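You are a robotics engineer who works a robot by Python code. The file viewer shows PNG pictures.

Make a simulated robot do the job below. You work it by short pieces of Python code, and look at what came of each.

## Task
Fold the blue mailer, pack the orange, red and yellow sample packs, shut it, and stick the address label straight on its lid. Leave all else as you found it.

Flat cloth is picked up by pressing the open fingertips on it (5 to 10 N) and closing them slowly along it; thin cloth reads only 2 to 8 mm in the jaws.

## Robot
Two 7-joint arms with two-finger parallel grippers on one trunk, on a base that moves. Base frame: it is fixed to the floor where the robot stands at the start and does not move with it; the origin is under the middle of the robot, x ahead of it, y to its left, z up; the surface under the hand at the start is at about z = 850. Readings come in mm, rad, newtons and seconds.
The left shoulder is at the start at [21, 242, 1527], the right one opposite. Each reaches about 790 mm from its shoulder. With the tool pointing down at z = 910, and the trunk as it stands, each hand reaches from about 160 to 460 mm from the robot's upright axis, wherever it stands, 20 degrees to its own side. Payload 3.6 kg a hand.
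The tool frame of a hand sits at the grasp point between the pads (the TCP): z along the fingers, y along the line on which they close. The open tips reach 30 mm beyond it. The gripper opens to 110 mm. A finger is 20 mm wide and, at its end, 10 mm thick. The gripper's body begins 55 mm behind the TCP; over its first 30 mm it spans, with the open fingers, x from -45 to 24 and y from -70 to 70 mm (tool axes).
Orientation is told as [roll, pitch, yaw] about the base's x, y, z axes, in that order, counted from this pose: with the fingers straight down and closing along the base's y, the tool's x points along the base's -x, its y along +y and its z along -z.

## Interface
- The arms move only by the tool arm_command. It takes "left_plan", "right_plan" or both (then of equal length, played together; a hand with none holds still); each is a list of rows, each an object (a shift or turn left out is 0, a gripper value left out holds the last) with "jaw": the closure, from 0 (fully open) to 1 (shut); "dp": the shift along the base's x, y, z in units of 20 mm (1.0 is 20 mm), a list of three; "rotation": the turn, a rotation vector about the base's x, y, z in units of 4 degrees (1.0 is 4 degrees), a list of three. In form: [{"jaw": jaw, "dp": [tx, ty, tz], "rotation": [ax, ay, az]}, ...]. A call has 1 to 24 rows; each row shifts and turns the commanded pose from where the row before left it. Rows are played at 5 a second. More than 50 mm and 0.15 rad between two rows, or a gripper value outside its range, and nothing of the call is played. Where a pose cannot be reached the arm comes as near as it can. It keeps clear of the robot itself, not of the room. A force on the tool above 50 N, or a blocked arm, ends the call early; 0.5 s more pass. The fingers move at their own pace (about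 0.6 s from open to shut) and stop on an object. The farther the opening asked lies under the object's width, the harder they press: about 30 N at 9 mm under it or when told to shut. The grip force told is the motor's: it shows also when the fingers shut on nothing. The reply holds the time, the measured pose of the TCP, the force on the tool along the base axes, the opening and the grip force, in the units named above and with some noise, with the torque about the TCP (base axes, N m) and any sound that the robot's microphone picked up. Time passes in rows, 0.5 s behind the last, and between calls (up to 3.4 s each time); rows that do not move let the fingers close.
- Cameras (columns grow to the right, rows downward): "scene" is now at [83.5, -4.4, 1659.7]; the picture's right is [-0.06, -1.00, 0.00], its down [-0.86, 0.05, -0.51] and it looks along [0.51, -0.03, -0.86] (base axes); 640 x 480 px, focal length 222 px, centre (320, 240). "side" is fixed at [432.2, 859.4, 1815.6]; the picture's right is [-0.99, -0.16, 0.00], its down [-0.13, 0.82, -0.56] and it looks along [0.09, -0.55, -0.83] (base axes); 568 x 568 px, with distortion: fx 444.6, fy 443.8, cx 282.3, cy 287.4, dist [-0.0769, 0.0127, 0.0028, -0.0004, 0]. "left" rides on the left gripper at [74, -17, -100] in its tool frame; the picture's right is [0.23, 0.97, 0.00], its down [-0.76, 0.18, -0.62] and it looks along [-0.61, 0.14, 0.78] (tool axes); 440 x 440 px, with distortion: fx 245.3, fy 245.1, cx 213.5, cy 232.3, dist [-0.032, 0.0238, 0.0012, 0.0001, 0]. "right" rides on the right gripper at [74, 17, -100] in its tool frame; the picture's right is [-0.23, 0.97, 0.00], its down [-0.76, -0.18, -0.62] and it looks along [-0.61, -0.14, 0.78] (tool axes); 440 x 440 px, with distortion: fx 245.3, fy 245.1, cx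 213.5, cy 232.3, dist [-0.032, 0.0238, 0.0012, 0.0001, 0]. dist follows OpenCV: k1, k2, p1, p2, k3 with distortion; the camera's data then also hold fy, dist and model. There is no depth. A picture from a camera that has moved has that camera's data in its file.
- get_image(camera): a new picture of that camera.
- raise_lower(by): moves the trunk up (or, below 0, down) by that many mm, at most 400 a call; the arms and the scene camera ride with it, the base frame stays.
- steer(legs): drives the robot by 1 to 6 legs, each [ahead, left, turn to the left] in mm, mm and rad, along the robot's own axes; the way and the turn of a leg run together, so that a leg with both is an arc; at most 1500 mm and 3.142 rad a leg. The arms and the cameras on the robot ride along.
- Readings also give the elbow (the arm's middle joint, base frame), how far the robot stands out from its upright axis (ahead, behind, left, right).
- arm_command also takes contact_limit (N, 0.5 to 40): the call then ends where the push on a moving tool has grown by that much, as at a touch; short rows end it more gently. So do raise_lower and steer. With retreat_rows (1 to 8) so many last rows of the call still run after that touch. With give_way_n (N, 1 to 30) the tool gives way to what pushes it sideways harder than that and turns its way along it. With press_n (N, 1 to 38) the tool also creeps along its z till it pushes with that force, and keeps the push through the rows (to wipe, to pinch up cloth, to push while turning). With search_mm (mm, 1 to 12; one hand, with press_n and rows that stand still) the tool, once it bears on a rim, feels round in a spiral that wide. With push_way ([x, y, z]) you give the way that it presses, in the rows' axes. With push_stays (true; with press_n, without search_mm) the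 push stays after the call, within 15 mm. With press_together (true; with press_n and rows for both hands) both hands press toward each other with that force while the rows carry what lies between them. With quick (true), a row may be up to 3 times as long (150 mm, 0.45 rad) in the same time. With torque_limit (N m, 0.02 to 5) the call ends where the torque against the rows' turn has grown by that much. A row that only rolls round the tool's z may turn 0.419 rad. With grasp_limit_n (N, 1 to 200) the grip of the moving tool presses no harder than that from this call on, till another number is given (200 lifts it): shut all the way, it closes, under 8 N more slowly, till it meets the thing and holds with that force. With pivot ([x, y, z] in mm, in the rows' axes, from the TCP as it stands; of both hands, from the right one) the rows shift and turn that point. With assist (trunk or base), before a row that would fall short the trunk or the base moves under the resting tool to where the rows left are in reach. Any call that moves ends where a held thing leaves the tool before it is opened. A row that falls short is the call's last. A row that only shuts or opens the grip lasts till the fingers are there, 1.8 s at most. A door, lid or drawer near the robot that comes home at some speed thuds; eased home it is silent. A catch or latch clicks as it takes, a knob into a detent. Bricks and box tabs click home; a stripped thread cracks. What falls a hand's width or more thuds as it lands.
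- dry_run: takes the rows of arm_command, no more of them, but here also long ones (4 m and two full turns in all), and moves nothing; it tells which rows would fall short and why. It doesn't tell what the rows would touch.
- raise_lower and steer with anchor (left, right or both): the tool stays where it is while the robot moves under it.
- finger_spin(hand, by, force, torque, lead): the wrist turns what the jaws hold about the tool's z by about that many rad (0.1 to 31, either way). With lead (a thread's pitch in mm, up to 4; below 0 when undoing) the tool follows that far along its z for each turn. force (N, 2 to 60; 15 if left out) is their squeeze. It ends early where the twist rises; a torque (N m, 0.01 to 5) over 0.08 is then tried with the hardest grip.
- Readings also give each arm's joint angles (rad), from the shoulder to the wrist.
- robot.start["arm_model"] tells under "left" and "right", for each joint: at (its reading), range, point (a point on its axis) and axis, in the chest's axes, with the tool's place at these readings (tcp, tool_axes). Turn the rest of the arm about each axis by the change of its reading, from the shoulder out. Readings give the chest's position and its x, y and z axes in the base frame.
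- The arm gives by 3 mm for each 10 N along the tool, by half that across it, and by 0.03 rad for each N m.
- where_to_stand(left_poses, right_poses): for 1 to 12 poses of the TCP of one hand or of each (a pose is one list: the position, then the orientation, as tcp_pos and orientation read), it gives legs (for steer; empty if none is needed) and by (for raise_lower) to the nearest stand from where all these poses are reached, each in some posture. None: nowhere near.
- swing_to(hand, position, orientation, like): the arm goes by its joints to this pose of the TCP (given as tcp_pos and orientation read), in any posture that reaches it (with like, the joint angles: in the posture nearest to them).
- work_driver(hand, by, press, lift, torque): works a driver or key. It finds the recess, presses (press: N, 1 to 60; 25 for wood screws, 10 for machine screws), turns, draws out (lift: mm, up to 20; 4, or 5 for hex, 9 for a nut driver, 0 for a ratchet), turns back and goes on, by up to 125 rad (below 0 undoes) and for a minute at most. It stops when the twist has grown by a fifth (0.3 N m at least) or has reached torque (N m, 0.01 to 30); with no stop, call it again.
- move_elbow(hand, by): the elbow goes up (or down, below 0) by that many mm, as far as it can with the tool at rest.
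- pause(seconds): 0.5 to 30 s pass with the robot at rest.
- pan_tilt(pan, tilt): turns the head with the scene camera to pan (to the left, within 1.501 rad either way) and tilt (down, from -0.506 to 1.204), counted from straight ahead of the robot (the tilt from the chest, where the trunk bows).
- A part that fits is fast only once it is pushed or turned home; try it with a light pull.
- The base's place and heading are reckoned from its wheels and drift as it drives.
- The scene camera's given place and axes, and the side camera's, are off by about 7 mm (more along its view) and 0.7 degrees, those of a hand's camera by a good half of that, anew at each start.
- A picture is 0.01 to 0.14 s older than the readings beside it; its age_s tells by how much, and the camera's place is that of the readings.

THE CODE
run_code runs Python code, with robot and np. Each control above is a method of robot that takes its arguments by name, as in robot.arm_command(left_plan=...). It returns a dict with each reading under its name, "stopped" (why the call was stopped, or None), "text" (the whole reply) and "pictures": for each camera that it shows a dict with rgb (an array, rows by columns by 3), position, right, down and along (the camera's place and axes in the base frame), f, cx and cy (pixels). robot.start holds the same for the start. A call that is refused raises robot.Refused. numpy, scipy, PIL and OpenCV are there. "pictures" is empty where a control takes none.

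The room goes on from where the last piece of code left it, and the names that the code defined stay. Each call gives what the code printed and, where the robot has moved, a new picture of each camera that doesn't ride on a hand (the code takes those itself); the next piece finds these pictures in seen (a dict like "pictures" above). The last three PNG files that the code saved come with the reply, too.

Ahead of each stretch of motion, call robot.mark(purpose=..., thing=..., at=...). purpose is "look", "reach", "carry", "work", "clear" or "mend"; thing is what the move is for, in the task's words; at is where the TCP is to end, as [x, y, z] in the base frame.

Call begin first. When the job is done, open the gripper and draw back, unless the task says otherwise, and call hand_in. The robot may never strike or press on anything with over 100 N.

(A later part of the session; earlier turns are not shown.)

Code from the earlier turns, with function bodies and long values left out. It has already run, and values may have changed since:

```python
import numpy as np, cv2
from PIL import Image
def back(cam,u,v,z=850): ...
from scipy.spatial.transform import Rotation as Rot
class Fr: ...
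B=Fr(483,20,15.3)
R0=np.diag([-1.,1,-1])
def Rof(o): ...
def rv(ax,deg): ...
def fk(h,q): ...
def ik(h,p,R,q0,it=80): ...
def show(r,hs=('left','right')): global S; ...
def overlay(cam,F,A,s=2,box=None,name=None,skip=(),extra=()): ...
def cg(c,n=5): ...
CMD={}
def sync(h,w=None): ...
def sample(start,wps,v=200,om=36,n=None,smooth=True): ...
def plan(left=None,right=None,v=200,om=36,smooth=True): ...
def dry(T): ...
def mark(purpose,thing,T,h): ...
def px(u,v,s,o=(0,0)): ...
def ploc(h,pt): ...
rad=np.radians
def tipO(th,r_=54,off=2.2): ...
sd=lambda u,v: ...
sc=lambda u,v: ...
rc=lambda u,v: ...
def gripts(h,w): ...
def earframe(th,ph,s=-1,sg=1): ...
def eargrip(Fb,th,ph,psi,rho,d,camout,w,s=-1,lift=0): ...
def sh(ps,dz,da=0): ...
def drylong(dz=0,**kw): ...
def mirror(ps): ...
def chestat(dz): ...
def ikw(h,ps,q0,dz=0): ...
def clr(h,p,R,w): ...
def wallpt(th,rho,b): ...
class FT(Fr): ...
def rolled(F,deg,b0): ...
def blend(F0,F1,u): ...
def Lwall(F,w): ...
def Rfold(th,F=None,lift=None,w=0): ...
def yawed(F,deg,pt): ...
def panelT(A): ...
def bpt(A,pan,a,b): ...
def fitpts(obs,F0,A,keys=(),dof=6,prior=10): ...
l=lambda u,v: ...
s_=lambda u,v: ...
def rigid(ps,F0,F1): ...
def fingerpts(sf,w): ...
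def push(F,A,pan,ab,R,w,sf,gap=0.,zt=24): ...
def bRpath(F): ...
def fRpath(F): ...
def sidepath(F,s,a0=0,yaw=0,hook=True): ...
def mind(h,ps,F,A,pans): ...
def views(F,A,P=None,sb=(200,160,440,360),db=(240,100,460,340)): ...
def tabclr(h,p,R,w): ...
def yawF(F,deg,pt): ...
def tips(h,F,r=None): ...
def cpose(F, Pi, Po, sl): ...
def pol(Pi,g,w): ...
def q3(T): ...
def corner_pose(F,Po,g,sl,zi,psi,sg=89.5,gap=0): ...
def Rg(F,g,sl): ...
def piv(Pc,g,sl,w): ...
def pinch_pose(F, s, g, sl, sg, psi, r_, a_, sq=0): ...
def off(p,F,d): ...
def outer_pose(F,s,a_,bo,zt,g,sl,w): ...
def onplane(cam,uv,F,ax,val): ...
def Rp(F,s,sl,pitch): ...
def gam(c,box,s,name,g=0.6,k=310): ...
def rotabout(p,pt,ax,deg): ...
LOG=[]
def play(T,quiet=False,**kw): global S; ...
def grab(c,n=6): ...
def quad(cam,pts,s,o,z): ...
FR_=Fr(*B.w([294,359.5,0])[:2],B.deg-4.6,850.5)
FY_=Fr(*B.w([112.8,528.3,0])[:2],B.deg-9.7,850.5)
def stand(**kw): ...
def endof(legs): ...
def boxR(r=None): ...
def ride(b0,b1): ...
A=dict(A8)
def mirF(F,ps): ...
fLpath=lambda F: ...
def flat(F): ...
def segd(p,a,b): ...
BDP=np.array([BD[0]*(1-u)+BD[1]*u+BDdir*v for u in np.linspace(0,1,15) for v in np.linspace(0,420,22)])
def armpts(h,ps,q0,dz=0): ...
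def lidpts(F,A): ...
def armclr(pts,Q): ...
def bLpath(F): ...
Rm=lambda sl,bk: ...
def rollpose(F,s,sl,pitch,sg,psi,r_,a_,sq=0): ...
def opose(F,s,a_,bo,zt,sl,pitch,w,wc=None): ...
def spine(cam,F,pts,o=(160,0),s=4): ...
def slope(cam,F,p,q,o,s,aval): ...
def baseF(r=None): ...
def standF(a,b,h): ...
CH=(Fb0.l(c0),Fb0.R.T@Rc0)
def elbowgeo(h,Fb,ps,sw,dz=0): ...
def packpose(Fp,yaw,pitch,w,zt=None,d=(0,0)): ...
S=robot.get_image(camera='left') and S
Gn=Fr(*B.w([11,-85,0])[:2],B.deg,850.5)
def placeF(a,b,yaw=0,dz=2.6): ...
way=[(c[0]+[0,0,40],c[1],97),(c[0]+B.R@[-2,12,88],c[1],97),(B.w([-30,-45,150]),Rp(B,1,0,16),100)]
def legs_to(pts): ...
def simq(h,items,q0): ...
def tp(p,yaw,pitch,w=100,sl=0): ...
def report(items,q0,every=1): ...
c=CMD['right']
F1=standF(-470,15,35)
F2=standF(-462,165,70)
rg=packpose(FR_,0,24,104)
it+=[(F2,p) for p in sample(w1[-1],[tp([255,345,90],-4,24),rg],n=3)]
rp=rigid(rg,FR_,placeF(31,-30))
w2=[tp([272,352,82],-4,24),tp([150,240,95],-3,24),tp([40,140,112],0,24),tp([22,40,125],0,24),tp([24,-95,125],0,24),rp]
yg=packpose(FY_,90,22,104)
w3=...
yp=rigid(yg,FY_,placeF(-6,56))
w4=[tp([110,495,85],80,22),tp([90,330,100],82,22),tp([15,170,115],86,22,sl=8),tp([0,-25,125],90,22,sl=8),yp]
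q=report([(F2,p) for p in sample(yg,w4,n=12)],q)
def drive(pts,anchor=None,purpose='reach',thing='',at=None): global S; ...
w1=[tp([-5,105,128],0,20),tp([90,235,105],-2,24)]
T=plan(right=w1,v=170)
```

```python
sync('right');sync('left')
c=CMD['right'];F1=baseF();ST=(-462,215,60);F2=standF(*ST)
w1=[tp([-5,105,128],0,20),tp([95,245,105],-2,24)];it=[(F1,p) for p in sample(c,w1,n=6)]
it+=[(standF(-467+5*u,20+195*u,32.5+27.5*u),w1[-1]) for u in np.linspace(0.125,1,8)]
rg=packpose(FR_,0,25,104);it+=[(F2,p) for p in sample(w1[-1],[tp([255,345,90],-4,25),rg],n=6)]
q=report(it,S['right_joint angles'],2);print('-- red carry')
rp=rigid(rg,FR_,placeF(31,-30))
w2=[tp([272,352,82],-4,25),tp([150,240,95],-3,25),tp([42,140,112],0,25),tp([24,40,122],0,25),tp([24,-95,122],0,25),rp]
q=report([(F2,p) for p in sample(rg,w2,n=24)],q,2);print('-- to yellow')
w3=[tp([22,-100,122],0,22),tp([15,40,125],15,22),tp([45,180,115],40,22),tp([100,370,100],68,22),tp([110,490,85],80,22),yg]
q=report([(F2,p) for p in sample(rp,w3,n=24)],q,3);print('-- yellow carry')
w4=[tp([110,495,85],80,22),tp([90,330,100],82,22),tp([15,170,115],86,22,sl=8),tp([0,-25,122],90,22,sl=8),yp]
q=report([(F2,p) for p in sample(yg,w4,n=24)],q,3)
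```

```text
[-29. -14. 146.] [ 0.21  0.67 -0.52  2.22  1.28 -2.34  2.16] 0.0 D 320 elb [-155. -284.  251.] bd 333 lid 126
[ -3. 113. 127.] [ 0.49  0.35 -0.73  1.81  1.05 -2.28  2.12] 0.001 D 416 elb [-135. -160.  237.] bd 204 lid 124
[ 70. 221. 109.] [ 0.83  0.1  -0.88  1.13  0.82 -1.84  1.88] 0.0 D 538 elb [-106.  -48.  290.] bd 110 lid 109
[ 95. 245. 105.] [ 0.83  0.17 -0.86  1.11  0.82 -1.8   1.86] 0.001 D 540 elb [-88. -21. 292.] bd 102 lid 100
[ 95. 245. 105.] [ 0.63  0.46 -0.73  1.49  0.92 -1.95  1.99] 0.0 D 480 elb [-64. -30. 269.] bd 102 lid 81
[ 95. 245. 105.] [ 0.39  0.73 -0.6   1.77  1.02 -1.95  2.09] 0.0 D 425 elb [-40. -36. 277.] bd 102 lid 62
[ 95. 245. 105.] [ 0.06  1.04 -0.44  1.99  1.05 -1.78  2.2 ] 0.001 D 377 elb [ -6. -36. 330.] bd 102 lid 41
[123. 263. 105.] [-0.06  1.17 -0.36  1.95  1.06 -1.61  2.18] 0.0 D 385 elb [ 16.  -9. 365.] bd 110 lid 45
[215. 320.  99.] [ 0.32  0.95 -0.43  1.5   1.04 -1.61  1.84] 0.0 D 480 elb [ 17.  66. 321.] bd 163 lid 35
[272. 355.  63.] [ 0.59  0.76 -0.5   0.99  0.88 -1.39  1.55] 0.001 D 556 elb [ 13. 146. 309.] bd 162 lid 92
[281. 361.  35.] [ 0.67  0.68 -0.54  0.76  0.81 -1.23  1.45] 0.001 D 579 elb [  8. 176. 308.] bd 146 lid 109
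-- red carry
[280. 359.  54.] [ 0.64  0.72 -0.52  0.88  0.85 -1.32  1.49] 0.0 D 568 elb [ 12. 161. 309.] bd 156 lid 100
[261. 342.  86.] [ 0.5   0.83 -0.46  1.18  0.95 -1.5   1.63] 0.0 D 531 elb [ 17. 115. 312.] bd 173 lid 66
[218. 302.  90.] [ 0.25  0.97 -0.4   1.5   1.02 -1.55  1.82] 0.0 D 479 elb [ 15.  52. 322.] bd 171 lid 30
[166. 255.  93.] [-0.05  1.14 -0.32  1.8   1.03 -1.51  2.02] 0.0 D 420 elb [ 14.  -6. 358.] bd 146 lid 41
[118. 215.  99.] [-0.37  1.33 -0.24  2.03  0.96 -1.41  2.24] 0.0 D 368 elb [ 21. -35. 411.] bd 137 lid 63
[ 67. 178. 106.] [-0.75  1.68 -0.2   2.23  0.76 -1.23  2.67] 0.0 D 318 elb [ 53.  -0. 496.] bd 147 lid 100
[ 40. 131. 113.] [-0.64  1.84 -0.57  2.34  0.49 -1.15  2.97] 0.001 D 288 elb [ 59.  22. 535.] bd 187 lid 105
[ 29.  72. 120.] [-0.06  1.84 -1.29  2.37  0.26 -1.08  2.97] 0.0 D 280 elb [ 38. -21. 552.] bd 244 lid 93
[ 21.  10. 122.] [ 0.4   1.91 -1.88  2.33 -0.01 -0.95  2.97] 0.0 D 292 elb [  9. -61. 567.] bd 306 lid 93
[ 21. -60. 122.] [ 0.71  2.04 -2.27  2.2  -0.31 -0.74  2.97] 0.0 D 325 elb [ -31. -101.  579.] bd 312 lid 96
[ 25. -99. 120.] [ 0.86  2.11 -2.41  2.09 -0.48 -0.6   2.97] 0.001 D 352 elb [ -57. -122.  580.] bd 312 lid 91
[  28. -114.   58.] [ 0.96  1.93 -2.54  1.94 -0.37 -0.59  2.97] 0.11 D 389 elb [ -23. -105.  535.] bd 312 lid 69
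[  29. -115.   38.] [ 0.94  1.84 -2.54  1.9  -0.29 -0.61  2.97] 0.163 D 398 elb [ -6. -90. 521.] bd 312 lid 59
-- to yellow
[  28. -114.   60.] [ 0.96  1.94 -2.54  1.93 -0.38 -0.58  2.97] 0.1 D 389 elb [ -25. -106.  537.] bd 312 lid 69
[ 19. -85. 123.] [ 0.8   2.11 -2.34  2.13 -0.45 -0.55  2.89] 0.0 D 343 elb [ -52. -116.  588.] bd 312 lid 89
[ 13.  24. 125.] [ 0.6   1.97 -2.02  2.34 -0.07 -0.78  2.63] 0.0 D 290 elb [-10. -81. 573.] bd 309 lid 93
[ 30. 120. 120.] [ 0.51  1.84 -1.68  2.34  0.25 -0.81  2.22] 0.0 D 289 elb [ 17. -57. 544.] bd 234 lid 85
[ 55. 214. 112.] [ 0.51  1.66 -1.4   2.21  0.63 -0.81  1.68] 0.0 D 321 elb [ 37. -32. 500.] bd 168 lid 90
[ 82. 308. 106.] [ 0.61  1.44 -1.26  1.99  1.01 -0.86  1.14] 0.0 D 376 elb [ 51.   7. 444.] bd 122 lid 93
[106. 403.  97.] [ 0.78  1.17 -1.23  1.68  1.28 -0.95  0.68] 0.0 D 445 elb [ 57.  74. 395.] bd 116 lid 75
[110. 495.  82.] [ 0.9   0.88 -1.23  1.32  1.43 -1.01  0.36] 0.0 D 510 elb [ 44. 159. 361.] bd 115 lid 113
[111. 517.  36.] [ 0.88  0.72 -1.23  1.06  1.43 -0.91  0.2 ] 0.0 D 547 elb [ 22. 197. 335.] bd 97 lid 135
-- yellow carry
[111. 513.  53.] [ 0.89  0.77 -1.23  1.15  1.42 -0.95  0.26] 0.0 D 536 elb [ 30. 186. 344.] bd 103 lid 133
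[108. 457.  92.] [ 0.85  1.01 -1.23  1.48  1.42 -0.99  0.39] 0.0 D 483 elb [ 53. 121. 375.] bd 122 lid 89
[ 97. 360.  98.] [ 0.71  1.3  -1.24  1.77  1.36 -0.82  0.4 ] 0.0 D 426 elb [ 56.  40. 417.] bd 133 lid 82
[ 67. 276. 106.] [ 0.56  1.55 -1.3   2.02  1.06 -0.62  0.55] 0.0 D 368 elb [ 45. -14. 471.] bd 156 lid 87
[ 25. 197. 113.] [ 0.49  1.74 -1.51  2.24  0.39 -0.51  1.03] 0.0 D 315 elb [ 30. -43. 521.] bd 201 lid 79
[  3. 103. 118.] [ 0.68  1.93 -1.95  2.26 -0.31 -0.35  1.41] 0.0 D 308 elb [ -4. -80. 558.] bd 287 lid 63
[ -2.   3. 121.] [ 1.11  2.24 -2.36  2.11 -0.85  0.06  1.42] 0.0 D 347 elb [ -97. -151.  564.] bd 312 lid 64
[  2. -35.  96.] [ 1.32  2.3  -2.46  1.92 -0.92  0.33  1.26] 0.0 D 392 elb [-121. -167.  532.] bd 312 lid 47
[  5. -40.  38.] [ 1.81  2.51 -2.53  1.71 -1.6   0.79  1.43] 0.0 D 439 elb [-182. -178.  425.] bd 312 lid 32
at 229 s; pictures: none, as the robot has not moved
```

```python
def lower(h,Fb,ps,q,by):
    c=Fb.w(CH[0]);Rc=Fb.R@CH[1];p=Rc.T@(ps[0]-c);R=Rc.T@ps[1];ez=lambda q:(Rc@fk(h,q)[2][3]+c)[2];z0=ez(q)
    for k in range(200):
        x,_,pts,axs=fk(h,q);J=np.vstack([np.cross(axs,x-pts).T/200,axs.T]);n=np.linalg.svd(J)[2][-1]
        cand=[ik(h,p,R,q+sg*0.02*n)[0] for sg in (1,-1)];b=min(cand,key=lambda z:ez(z)*-np.sign(by))
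        if (ez(b)-ez(q))*np.sign(by)<0.02 or abs(ez(q)-z0)>=abs(by): break
        q=b
    print('elbow moved',round(ez(q)-z0));return q
it=[(F1,p) for p in sample(c,w1,n=6)]
it+=[(standF(-467+5*u,20+195*u,32.5+27.5*u),w1[-1]) for u in np.linspace(0.125,1,8)]
q=simq('right',it,S['right_joint angles'])[-1][0];qa=q
for by in (-100,-135):
    q=lower('right',F2,w1[-1],qa,by)
    q=report([(F2,p) for p in sample(w1[-1],[tp([255,345,90],-4,25),rg],n=6)],q,5);print('-- red carry')
    q=report([(F2,p) for p in sample(rg,w2,n=24)],q,4);print('-- to yellow')
    q=report([(F2,p) for p in sample(rp,w3,n=24)],q,4);print('-- yellow carry')
    q=report([(F2,p) for p in sample(yg,w4,n=24)],q,4)
```

```text
elbow moved -101
[123. 263. 105.] [-0.18  0.8   0.03  1.95  0.97 -1.87  1.92] 0.0 D 385 elb [-52.  -7. 278.] bd 110 lid 73
[281. 361.  35.] [ 0.63  0.61 -0.33  0.76  0.68 -1.27  1.38] 0.001 D 579 elb [ -3. 182. 296.] bd 136 lid 109
-- red carry
[280. 359.  54.] [ 0.59  0.64 -0.3   0.88  0.72 -1.37  1.42] 0.0 D 568 elb [ -1. 168. 295.] bd 145 lid 100
[218. 302.  90.] [ 0.18  0.79 -0.12  1.5   0.9  -1.67  1.68] 0.0 D 479 elb [-16.  63. 282.] bd 165 lid 49
[118. 215.  99.] [-0.42  0.88  0.13  2.03  0.93 -1.7   1.92] 0.0 D 368 elb [-56. -53. 310.] bd 137 lid 65
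[ 40. 131. 113.] [-0.96  0.77  0.4   2.34  0.77 -1.56  1.89] 0.0 D 288 elb [-126. -136.  358.] bd 187 lid 109
[ 21.  10. 122.] [-1.12  0.24  0.79  2.33  0.86 -1.29  1.15] 0.0 D 292 elb [-289. -154.  359.] bd 306 lid 95
[ 25. -99. 120.] [-1.12  0.08  1.04  2.09  1.15 -1.13  0.6 ] 0.0 D 352 elb [-333. -143.  361.] bd 312 lid 91
[  29. -115.   38.] [-0.97  0.09  0.95  1.82  1.05 -0.95  0.39] 0.0 D 416 elb [-319. -122.  319.] bd 312 lid 88
-- to yellow
[  28. -114.   60.] [-1.02  0.09  0.97  1.89  1.08 -1.01  0.44] 0.0 D 400 elb [-322. -129.  331.] bd 312 lid 88
[ 15. -53. 124.] [-1.1   0.09  1.    2.2   1.15 -1.26  0.64] 0.0 D 324 elb [-329. -141.  355.] bd 312 lid 93
[ 24.  88. 123.] [-0.91  0.26  0.74  2.36  1.02 -1.49  0.8 ] 0.0 D 285 elb [-264. -126.  307.] bd 258 lid 88
[ 55. 214. 112.] [-0.59  0.55  0.45  2.21  1.06 -1.6   0.75] 0.0 D 321 elb [-153.  -79.  271.] bd 168 lid 100
[ 91. 339. 103.] [-0.11  0.69  0.09  1.9   1.15 -1.61  0.56] 0.0 D 398 elb [-67.  15. 256.] bd 116 lid 84
[109. 471.  90.] [ 0.39  0.55 -0.2   1.44  1.13 -1.58  0.25] 0.0 D 491 elb [-40. 146. 254.] bd 87 lid 93
[111. 517.  36.] [ 0.54  0.42 -0.28  1.06  1.01 -1.34  0.01] 0.0 D 547 elb [-51. 204. 258.] bd 63 lid 133
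-- yellow carry
[111. 513.  53.] [ 0.52  0.44 -0.27  1.15  1.04 -1.42  0.07] 0.0 D 536 elb [-48. 194. 257.] bd 67 lid 125
[105. 426.  94.] [ 0.24  0.63 -0.13  1.58  1.22 -1.59  0.21] 0.0 D 464 elb [-39.  99. 255.] bd 108 lid 79
[ 80. 302. 103.] [-0.29  0.79  0.18  1.93  1.31 -1.48  0.15] 0.0 D 389 elb [-62. -28. 284.] bd 148 lid 64
[ 25. 197. 113.] [-0.81  0.63  0.51  2.24  1.21 -1.33 -0.05] 0.0 D 315 elb [-150. -120.  318.] bd 201 lid 85
[  0.  67. 119.] [-1.12  0.33  0.83  2.23  1.47 -1.23 -0.64] 0.0 D 318 elb [-261. -160.  363.] bd 312 lid 63
[  1. -28. 120.] [-1.12  0.2   1.04  2.02  1.77 -1.39 -1.02] 0.0 D 370 elb [-296. -155.  364.] bd 312 lid 57
[  5. -40.  38.] [-0.97  0.29  0.9   1.71  1.74 -1.4  -1.13] 0.0 D 439 elb [-260. -139.  326.] bd 312 lid 32
elbow moved -136
[123. 263. 105.] [-0.16  0.63  0.14  1.95  0.9  -1.95  1.79] 0.0 D 385 elb [-86.  10. 246.] bd 110 lid 91
[281. 361.  35.] [ 0.62  0.58 -0.24  0.76  0.62 -1.28  1.34] 0.001 D 579 elb [ -8. 185. 291.] bd 130 lid 111
-- red carry
[280. 359.  54.] [ 0.58  0.6  -0.2   0.88  0.65 -1.39  1.38] 0.0 D 568 elb [ -8. 173. 289.] bd 139 lid 102
[218. 302.  90.] [ 0.17  0.7  -0.01  1.5   0.84 -1.72  1.61] 0.0 D 479 elb [-33.  73. 264.] bd 159 lid 68
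[118. 215.  99.] [-0.38  0.7   0.23  2.03  0.89 -1.8   1.78] 0.0 D 368 elb [-91. -41. 272.] bd 137 lid 83
[ 40. 131. 113.] [-0.86  0.6   0.44  2.34  0.78 -1.63  1.73] 0.0 D 288 elb [-166. -128.  321.] bd 187 lid 116
[ 21.  10. 122.] [-1.12  0.24  0.79  2.33  0.86 -1.29  1.15] 0.0 D 292 elb [-289. -154.  359.] bd 306 lid 95
[ 25. -99. 120.] [-1.12  0.08  1.04  2.09  1.15 -1.13  0.6 ] 0.0 D 352 elb [-333. -143.  361.] bd 312 lid 91
[  29. -115.   38.] [-0.97  0.09  0.95  1.82  1.05 -0.95  0.39] 0.0 D 416 elb [-319. -122.  319.] bd 312 lid 88
-- to yellow
[  28. -114.   60.] [-1.02  0.09  0.97  1.89  1.08 -1.01  0.44] 0.0 D 400 elb [-322. -129.  331.] bd 312 lid 88
[ 15. -53. 124.] [-1.1   0.09  1.    2.2   1.15 -1.26  0.64] 0.0 D 324 elb [-329. -141.  355.] bd 312 lid 93
[ 24.  88. 123.] [-0.91  0.26  0.74  2.36  1.02 -1.49  0.8 ] 0.0 D 285 elb [-264. -126.  307.] bd 258 lid 88
[ 55. 214. 112.] [-0.59  0.55  0.45  2.21  1.06 -1.6   0.75] 0.0 D 321 elb [-153.  -79.  271.] bd 168 lid 100
[ 91. 339. 103.] [-0.11  0.69  0.09  1.9   1.15 -1.61  0.56] 0.0 D 398 elb [-67.  15. 256.] bd 116 lid 84
[109. 471.  90.] [ 0.39  0.55 -0.2   1.44  1.13 -1.58  0.25] 0.0 D 491 elb [-40. 146. 254.] bd 87 lid 93
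[111. 517.  36.] [ 0.54  0.42 -0.28  1.06  1.01 -1.34  0.01] 0.0 D 547 elb [-51. 204. 258.] bd 63 lid 133
-- yellow carry
[111. 513.  53.] [ 0.52  0.44 -0.27  1.15  1.04 -1.42  0.07] 0.0 D 536 elb [-48. 194. 257.] bd 67 lid 125
[105. 426.  94.] [ 0.24  0.63 -0.13  1.58  1.22 -1.59  0.21] 0.0 D 464 elb [-39.  99. 255.] bd 108 lid 79
[ 80. 302. 103.] [-0.29  0.79  0.18  1.93  1.31 -1.48  0.15] 0.0 D 389 elb [-62. -28. 284.] bd 148 lid 64
[ 25. 197. 113.] [-0.81  0.63  0.51  2.24  1.21 -1.33 -0.05] 0.0 D 315 elb [-150. -120.  318.] bd 201 lid 85
[  0.  67. 119.] [-1.12  0.33  0.83  2.23  1.47 -1.23 -0.64] 0.0 D 318 elb [-261. -160.  363.] bd 312 lid 63
[  1. -28. 120.] [-1.12  0.2   1.04  2.02  1.77 -1.39 -1.02] 0.0 D 370 elb [-296. -155.  364.] bd 312 lid 57
[  5. -40.  38.] [-0.97  0.29  0.9   1.71  1.74 -1.4  -1.13] 0.0 D 439 elb [-260. -139.  326.] bd 312 lid 32
at 229 s; pictures: none, as the robot has not moved
```

```python
q=simq('right',[(F1,p) for p in sample(c,w1,n=6)],S['right_joint angles'])[-1][0]
q=lower('right',F1,w1[-1],q,-26)
q=report([(standF(-467+5*u,20+195*u,32.5+27.5*u),w1[-1]) for u in np.linspace(0.125,1,8)],q,4)
w1[-1]=(w1[-1][0],w1[-1][1],104)
T=q3(plan(right=w1,v=170))
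if dry(T):
    mark('reach','red sample pack',T,'right');play(T)
    r=robot.move_elbow(hand='right',by=-26);LOG.append(r['text']);show(r,('right',))
    print(np.round((np.array(r['right_tcp_pos'])-CMD['right'][0])@B.R,1))
    r=drive([(-463,218,60.5)],'right',thing='red sample pack')
```

```text
elbow moved -23
[ 95. 245. 105.] [ 0.64 -0.16 -0.19  1.11  0.2  -1.77  1.44] 0.001 D 540 elb [-169.   27.  260.] bd 102 lid 131
[ 95. 245. 105.] [ 0.22  0.03  0.15  1.77  0.39 -2.01  1.35] 0.0 D 425 elb [-192.   66.  196.] bd 102 lid 135
[ 95. 245. 105.] [-0.09  0.1   0.48  2.07  0.58 -2.03  1.29] 0.0 D 358 elb [-206.   88.  187.] bd 101 lid 140
11 rows: every row is in reach
t 232.3 stopped None
left B [-335.6  378.7  136.2] rpy [  0.6 -16.1  32.3] F [0.5 0.2 0.3] M [-0.04 -0.02 -0.03] open 34.2 0.0 elb [-630.  281.  192.] q [-0.15  0.22 -0.17  2.37  1.   -2.37  1.16]
right B [ 94.3 245.2 103.5] rpy [  0.2 -24.1  -2. ] F [ 0.2 -0.6  0.4] M [-0.01 -0.02 -0.01] open 103.8 0.1 elb [-107.  -14.  312.] q [ 0.92  0.02 -0.87  0.89  0.75 -1.68  1.77]
  > right joints allow a turn about the tool's z of: [1.571, -4.887]
  > stops so far: 2, the hardest at 51 N
  right meas-cmd [-0.7  0.2 -1.5] [ 0.2 -0.1  0.1]
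t 233.4 stopped None
right B [ 94.3 244.9 103.3] rpy [  0.1 -23.7  -1.7] F [-0.1 -0.3  0.2] M [-0.01 -0.02  0.  ] open 103.8 0.1 elb [-142.    3.  288.] q [ 0.8  -0.12 -0.48  0.89  0.4  -1.7   1.58]
  > stops so far: 2, the hardest at 51 N
[-0.7 -0.1 -1.7]
t 238.1 stopped None
left B [-519.2  595.   136. ] rpy [  0.6 -16.1  60.5] F [0.9 0.1 0.4] M [-0.03 -0.02 -0.05] open 34.2 0.1 elb [-730.  366.  191.] q [-0.16  0.22 -0.17  2.37  1.   -2.37  1.16]
right B [ 93.1 244.2 104.5] rpy [  0.4 -24.   -1.9] F [-0.4 -0.4 -0.3] M [-0.01  0.   -0.02] open 103.8 0.0 elb [-161.   24.  211.] q [-0.24  0.36  0.36  2.08  0.78 -2.01  1.57]
  > stops so far: 2, the hardest at 51 N
  left meas-cmd [ 1.8  4.1 -0.4] [-0.1  0.  -0.1]
  right meas-cmd [-1.9 -0.8 -0.5] [ 0.4 -0.   0.3]
base B [-466.5  213.6] 60.8
at 238 s; pictures: scene, side
```

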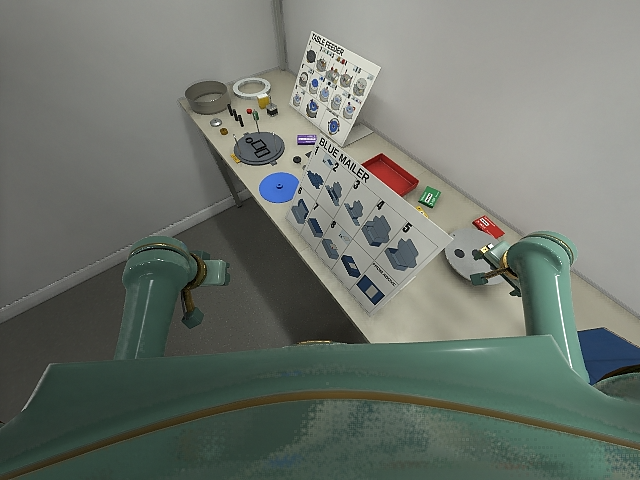

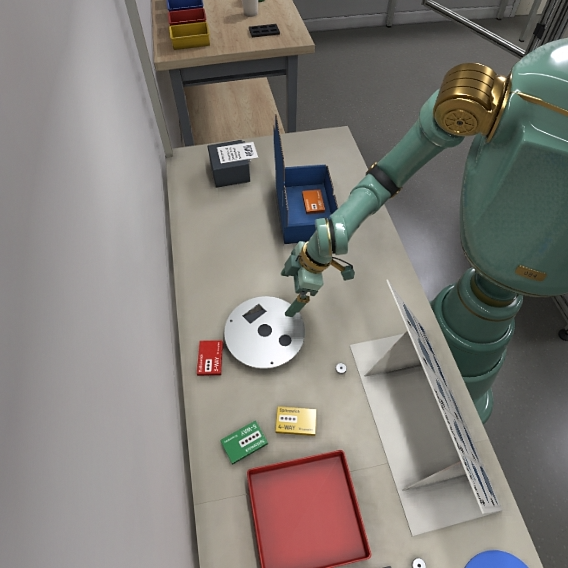

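```python
sync('right');sync('left')
P={c:cg(c,8) for c in ('scene','side','right')}
def pk(F,la,lb,z=13): return F.w(np.array([[la,lb,z],[la,-lb,z],[-la,-lb,z],[-la,lb,z]],float))
an=np.linspace(0,2*np.pi,24,endpoint=False);disc=B.w(np.c_[163+97*np.cos(an),311+97*np.sin(an),np.full(24,27)])
def hand(h,r=None):
    r=r or S;R=Rof(r[h+'_orientation']);p=np.array(r[h+'_tcp_pos']);w=r[h+'_opening']/2
    return [np.array([[10,s*w,30],[-10,s*w,30],[-10,s*w,-50],[10,s*w,-50]])@R.T+p for s in (1,-1)]
ex=[pk(FR_,27.5,42),pk(FY_,42,27.5),disc]
overlay(P['right'],Gn,A,s=2,name='a.png',extra=ex)
overlay(P['scene'],Gn,A,s=7,box=(400,170,540,300),name='b.png',extra=ex)
overlay(P['side'],Gn,A,s=6,box=(190,240,350,450),name='c.png',extra=ex+hand('right'))
```

```text
at 238 s; pictures: a.png, b.png, c.png
```

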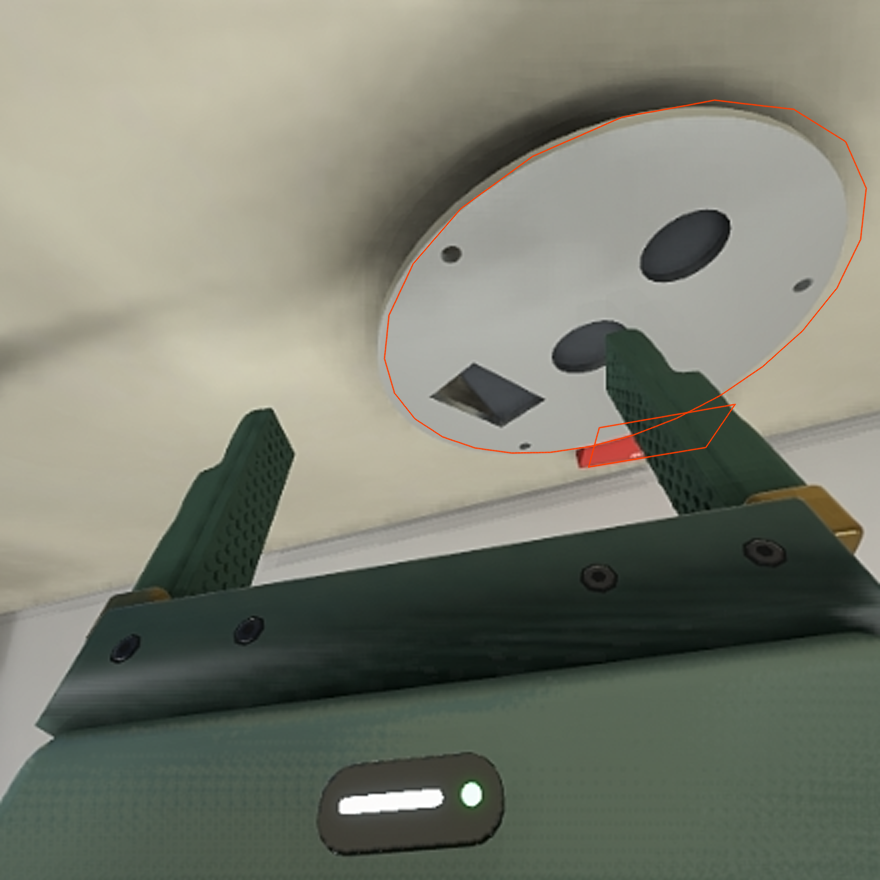

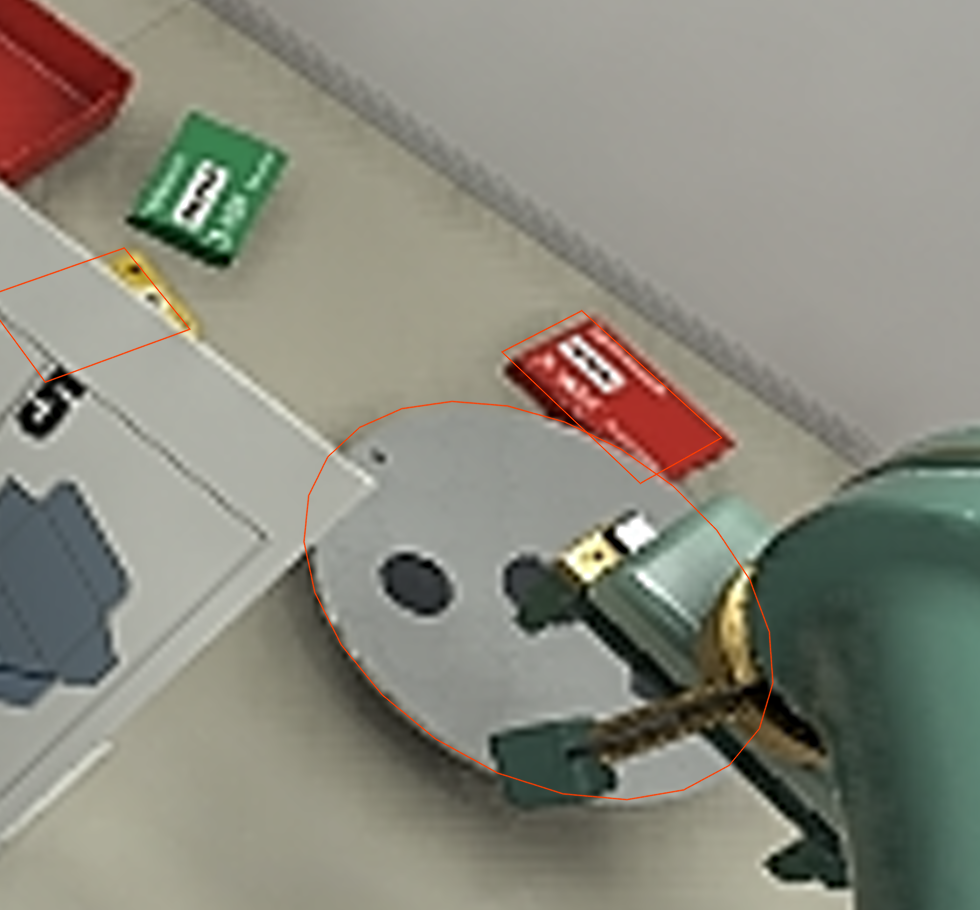

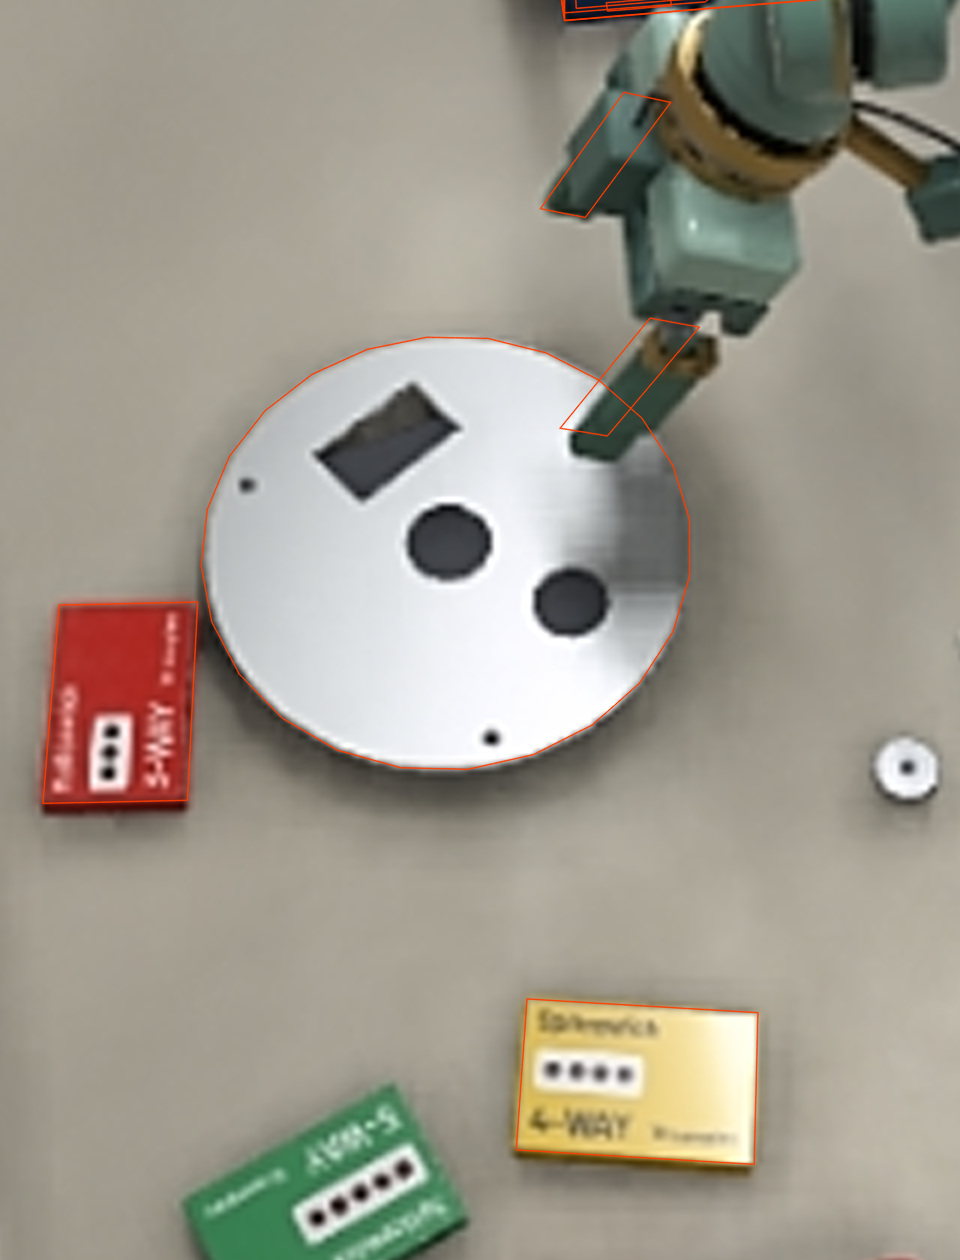

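```python
sp=[(247,485),(491,737),(571,602),(413,382),(460,427),(362,501),(314,455)];rp_=[(524,446),(802,285),(685,245),(430,396),(473,363),(544,399),(502,427)]
for z in (24,27,30):
    d=np.array([onplane(P['right'],px(*r_,2),B,2,z)-onplane(P['side'],px(*s_,6,(190,240)),B,2,z) for s_,r_ in zip(sp,rp_)]);print(z,np.round(d[:,:2].mean(0),1),np.round(d[:,:2].std(0),1))
print([np.round(B.l(back(P['scene'],*px(*uv,7,(400,170)),863.5)),1) for uv in ((588,316),(735,441),(506,360))],np.round(B.l(pk(FR_,27.5,42)),1))
def shiftF(F,d): return Fr(*(F.o+B.R@[d[0],d[1],0])[:2],F.deg,F.o[2])
FR2=shiftF(FR_,(2,-5));rg=packpose(FR2,0,25,104,d=(3,0))
pre=(rg[0]+B.R@[-8,0,45],rg[1],104)
T=plan(right=[tp([215,322,100],-4,25,104),pre],v=170);print(drylong(right=[T['right'][3],pre,rg]))
if dry(T):
    mark('reach','red sample pack',{'right':[rg]},'right');play(T)
    P={c:cg(c,8) for c in ('scene','side','right')}
    overlay(P['right'],Gn,A,s=2,name='a.png',extra=[pk(FR2,27.5,42)])
```

```text
24 [ 6.5 -2.6] [0.8 1.6]
27 [ 2.3 -4.9] [0.4 0.8]
30 [-1.8 -7.1] [0.7 0.5]
[array([324.7, 395.1,  13.5]), array([321.8, 310.6,  13.5]), array([267.6, 399. ,  13.5])] [[324.8 399.2  13.5]
 [318.  315.4  13.5]
 [263.2 319.8  13.5]
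 [270.  403.6  13.5]]
every row is in reach
8 rows: every row is in reach
t 240.0 stopped None
left B [-518.9  594.6  136.2] rpy [  0.6 -16.2  60.5] F [-0.2  0.4 -0.2] M [-0.05  0.    0.  ] open 34.2 0.0 elb [-732.  366.  192.] q [-0.16  0.22 -0.17  2.37  1.   -2.37  1.16]
right B [276.8 355.8  79.8] rpy [  0.1 -24.9  -4.6] F [ 0.5 -0.2 -0.7] M [-0.   -0.01 -0.01] open 103.8 0.0 elb [-21. 176. 273.] q [ 0.51  0.56  0.06  1.03  0.59 -1.55  1.33]
  > right joints allow a turn about the tool's z of: [2.793, -4.712]
  > stops so far: 2, the hardest at 51 N
  right meas-cmd [-1.6  0.5 -0.6] [0.1 0.1 0. ]
at 240 s; pictures: scene, side, a.png
```

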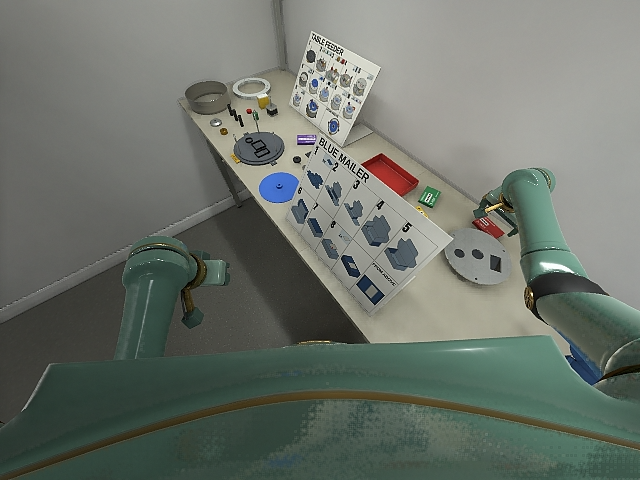

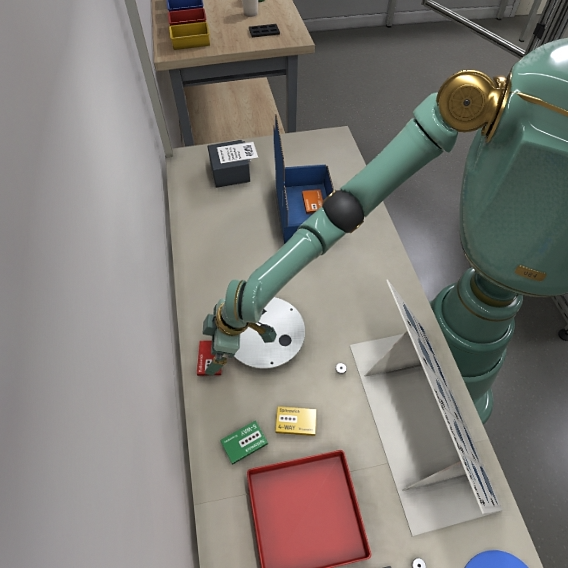

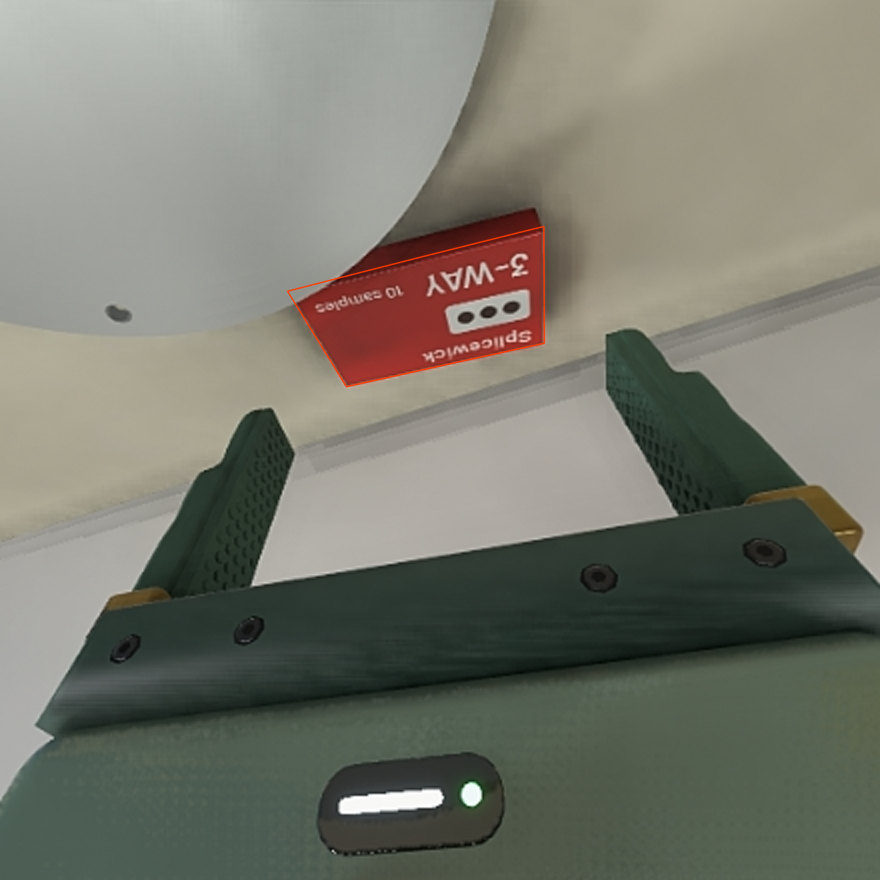

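```python
Gn0=Gn;Gn=shiftF(Gn0,(0,-4))
g=(rg[0]+B.R@[1,-0.5,-0.5],rg[1],104)
T={'right':sample(CMD['right'],[g],v=90)};mark('reach','red sample pack',T,'right');play(T,quiet=True,contact_limit=None) if False else play(T,quiet=True)
print(tips('right',FR2),S['right_contact_force'])
if not S['stopped'] and np.linalg.norm(S['right_contact_force'])<4:
    r=play({'right':[(g[0],g[1],92),(g[0],g[1],70),(g[0],g[1],70)]})
    if 78<r['right_opening']<88 and r['right_finger_force']>10:
        g=CMD['right'];rp=rigid(g,FR2,placeF(31,-30))
        w2=[(g[0]+B.R@[0,-2,48],g[1],70),tp([215,298,98],-4,25,70),tp([130,220,100],-3,25,70),tp([42,140,114],0,25,70),tp([20,40,124],0,25,70),(rp[0]+B.R@[-8,4,85],rp[1],70)]
        T=plan(right=w2,v=170)
        print([min(mind('right',(p[0],p[1],84),Gn,A,['lid','dL','t','b','f','oL','iL']).values()) for p in T['right']])
        print([round(float(B.l(p[0]+p[1]@(g[1].T@(FR2.w([27.5,0,0])-g[0])))[0])) for p in T['right']])
        if dry(T):
            mark('carry','red sample pack',{'right':[rp]},'right');play(T)
            P={c:cg(c) for c in ('scene','side','right')};overlay(P['right'],Gn,A,s=2,name='a.png')
```

```text
right meas-cmd [-0.2 -1.3  1. ] [-0.  -0.   0.1]
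{'+tip': [3.9, 50.2, 8.2], '-tip': [4.0, -53.6, 8.2], '+mid': [-8.8, 50.2, 35.4], '-mid': [-8.7, -53.6, 35.4]} [-0.1, 0.4, -0.2]
t 243.1 stopped None
left B [-519.1  594.6  136.1] rpy [  0.6 -16.2  60.5] F [ 0.9 -0.2  0.3] M [-0.02  0.01  0.  ] open 34.2 0.0 elb [-732.  366.  192.] q [-0.15  0.22 -0.17  2.37  1.   -2.37  1.16]
right B [288.9 353.3  35.8] rpy [ -0.1 -24.9  -4.4] F [-0.8 -0.6  2. ] M [-0.01 -0.03  0.01] open 83.2 16.9 elb [-16. 194. 286.] q [ 0.59  0.55 -0.02  0.76  0.51 -1.29  1.23]
  > right joints allow a turn about the tool's z of: [2.443, -4.538]
  > stops so far: 2, the hardest at 51 N
  right meas-cmd [ 1.5 -1.5  0.9] [-0.   0.1  0.2]
[253.9, 256.5, 239.1, 202.6, 170.8, 143.1, 117.6, 92.1, 68.7, 49.1, 38.7, 33.9, 27.3, 17.3, 33.2, 24.8, 18.9, 39.8, 39.4, 36.5]
[324, 323, 306, 272, 244, 219, 194, 170, 143, 113, 89, 76, 68, 61, 55, 52, 52, 54, 59, 62]
20 rows: every row is in reach
t 247.6 stopped None
left B [-519.1  594.6  136.3] rpy [  0.6 -16.2  60.5] F [ 0.8 -0.  -0.6] M [ 0.03  0.01 -0.02] open 34.2 0.0 elb [-731.  369.  191.] q [-0.16  0.22 -0.17  2.37  0.99 -2.36  1.16]
right B [  23.8 -115.8  123.6] rpy [ -0.3 -25.   -0.1] F [-0.1  0.9 -0.3] M [-0.03  0.04  0.04] open 83.2 16.3 elb [-346.  -82.  295.] q [-0.85 -0.05  1.31  2.04  1.26 -1.43  0.38]
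  > right joints allow a turn about the tool's z of: [2.793, -3.491]
  > stops so far: 2, the hardest at 51 N
  right meas-cmd [-1.6 -0.4  1.1] [-0.3 -0.  -0.2]
at 248 s; pictures: scene, side, a.png
```

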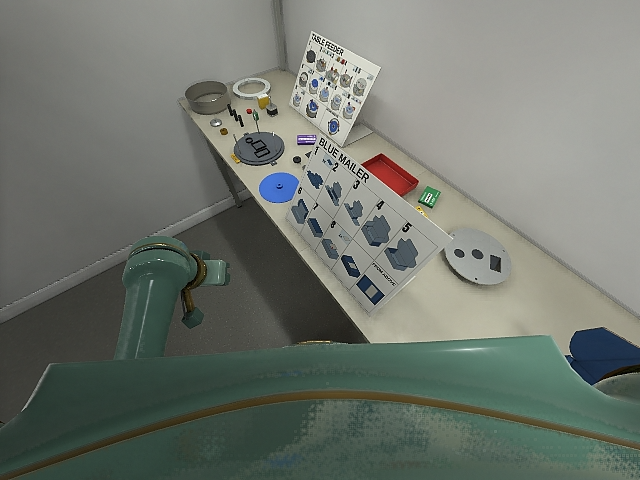

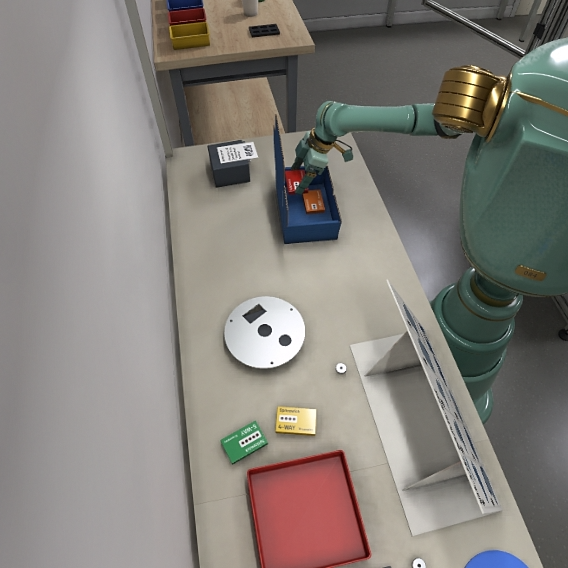

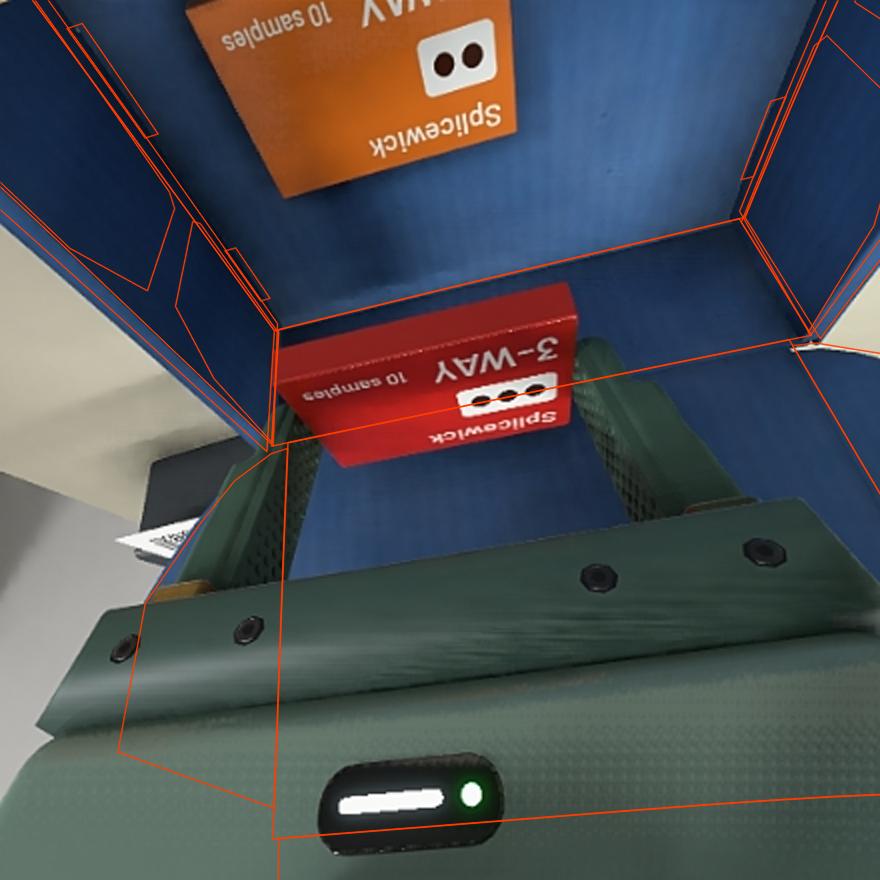

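```python
im=grab('right',16)['rgb'].astype(float);im=np.clip((im/255)**0.5*420,0,255).astype(np.uint8)
a=cv2.resize(im[0:180,0:160],None,fx=5,fy=5,interpolation=cv2.INTER_CUBIC);b=cv2.resize(im[0:180,320:440],None,fx=5,fy=5,interpolation=cv2.INTER_CUBIC)
Image.fromarray(np.hstack([a,b])).save('b.png')
print('orange far corners',onplane(P['right'],px(286,198,2),Gn,2,15.3),onplane(P['right'],px(516,131,2),Gn,2,15.3))
rp2=(rp[0]+B.R@[2,0,-1.0],rp[1],70)
print(mind('right',(rp2[0],rp2[1],97),Gn,A,['lid','b','f','iR','iL']))
T=plan(right=[(rp2[0]+[0,0,35],rp2[1],70),rp2],v=130)
if dry(T):
    mark('carry','red sample pack',T,'right');play(T);print(tips('right',Gn))
    P={c:cg(c) for c in ('side','right')};overlay(P['right'],Gn,A,s=2,name='a.png')
```

```text
orange far corners [  1.  -71.4  15.3] [ 0.4 12.6 15.3]
{'lid': 36.9, 'b': 27.2, 'f': 15.6, 'iR': 15.4, 'iL': 76.3}
5 rows: every row is in reach
t 249.0 stopped None
left B [-519.5  594.7  136.3] rpy [  0.6 -16.2  60.6] F [-1.   0.4  1.3] M [-0.   -0.01 -0.02] open 34.2 0.1 elb [-731.  368.  191.] q [-0.15  0.22 -0.17  2.37  1.   -2.37  1.16]
right B [  36.5 -120.3   38.4] rpy [ -0.3 -25.   -0.1] F [-0.4 -0.2  6.7] M [0.09 0.01 0.07] open 83.2 16.0 elb [-320.  -59.  257.] q [-0.7  -0.03  1.24  1.77  1.09 -1.23  0.17]
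  > right joints allow a turn about the tool's z of: [4.014, -3.491]
  > stops so far: 2, the hardest at 51 N
  right meas-cmd [ 1.2 -0.9  1.9] [-0.3 -0.  -0.2]
{'+tip': [38.4, 10.1, 10.5], '-tip': [38.1, -73.1, 10.9], '+mid': [25.7, 10.3, 37.7], '-mid': [25.4, -72.9, 38.1]}
at 249 s; pictures: scene, side, b.png, a.png
```

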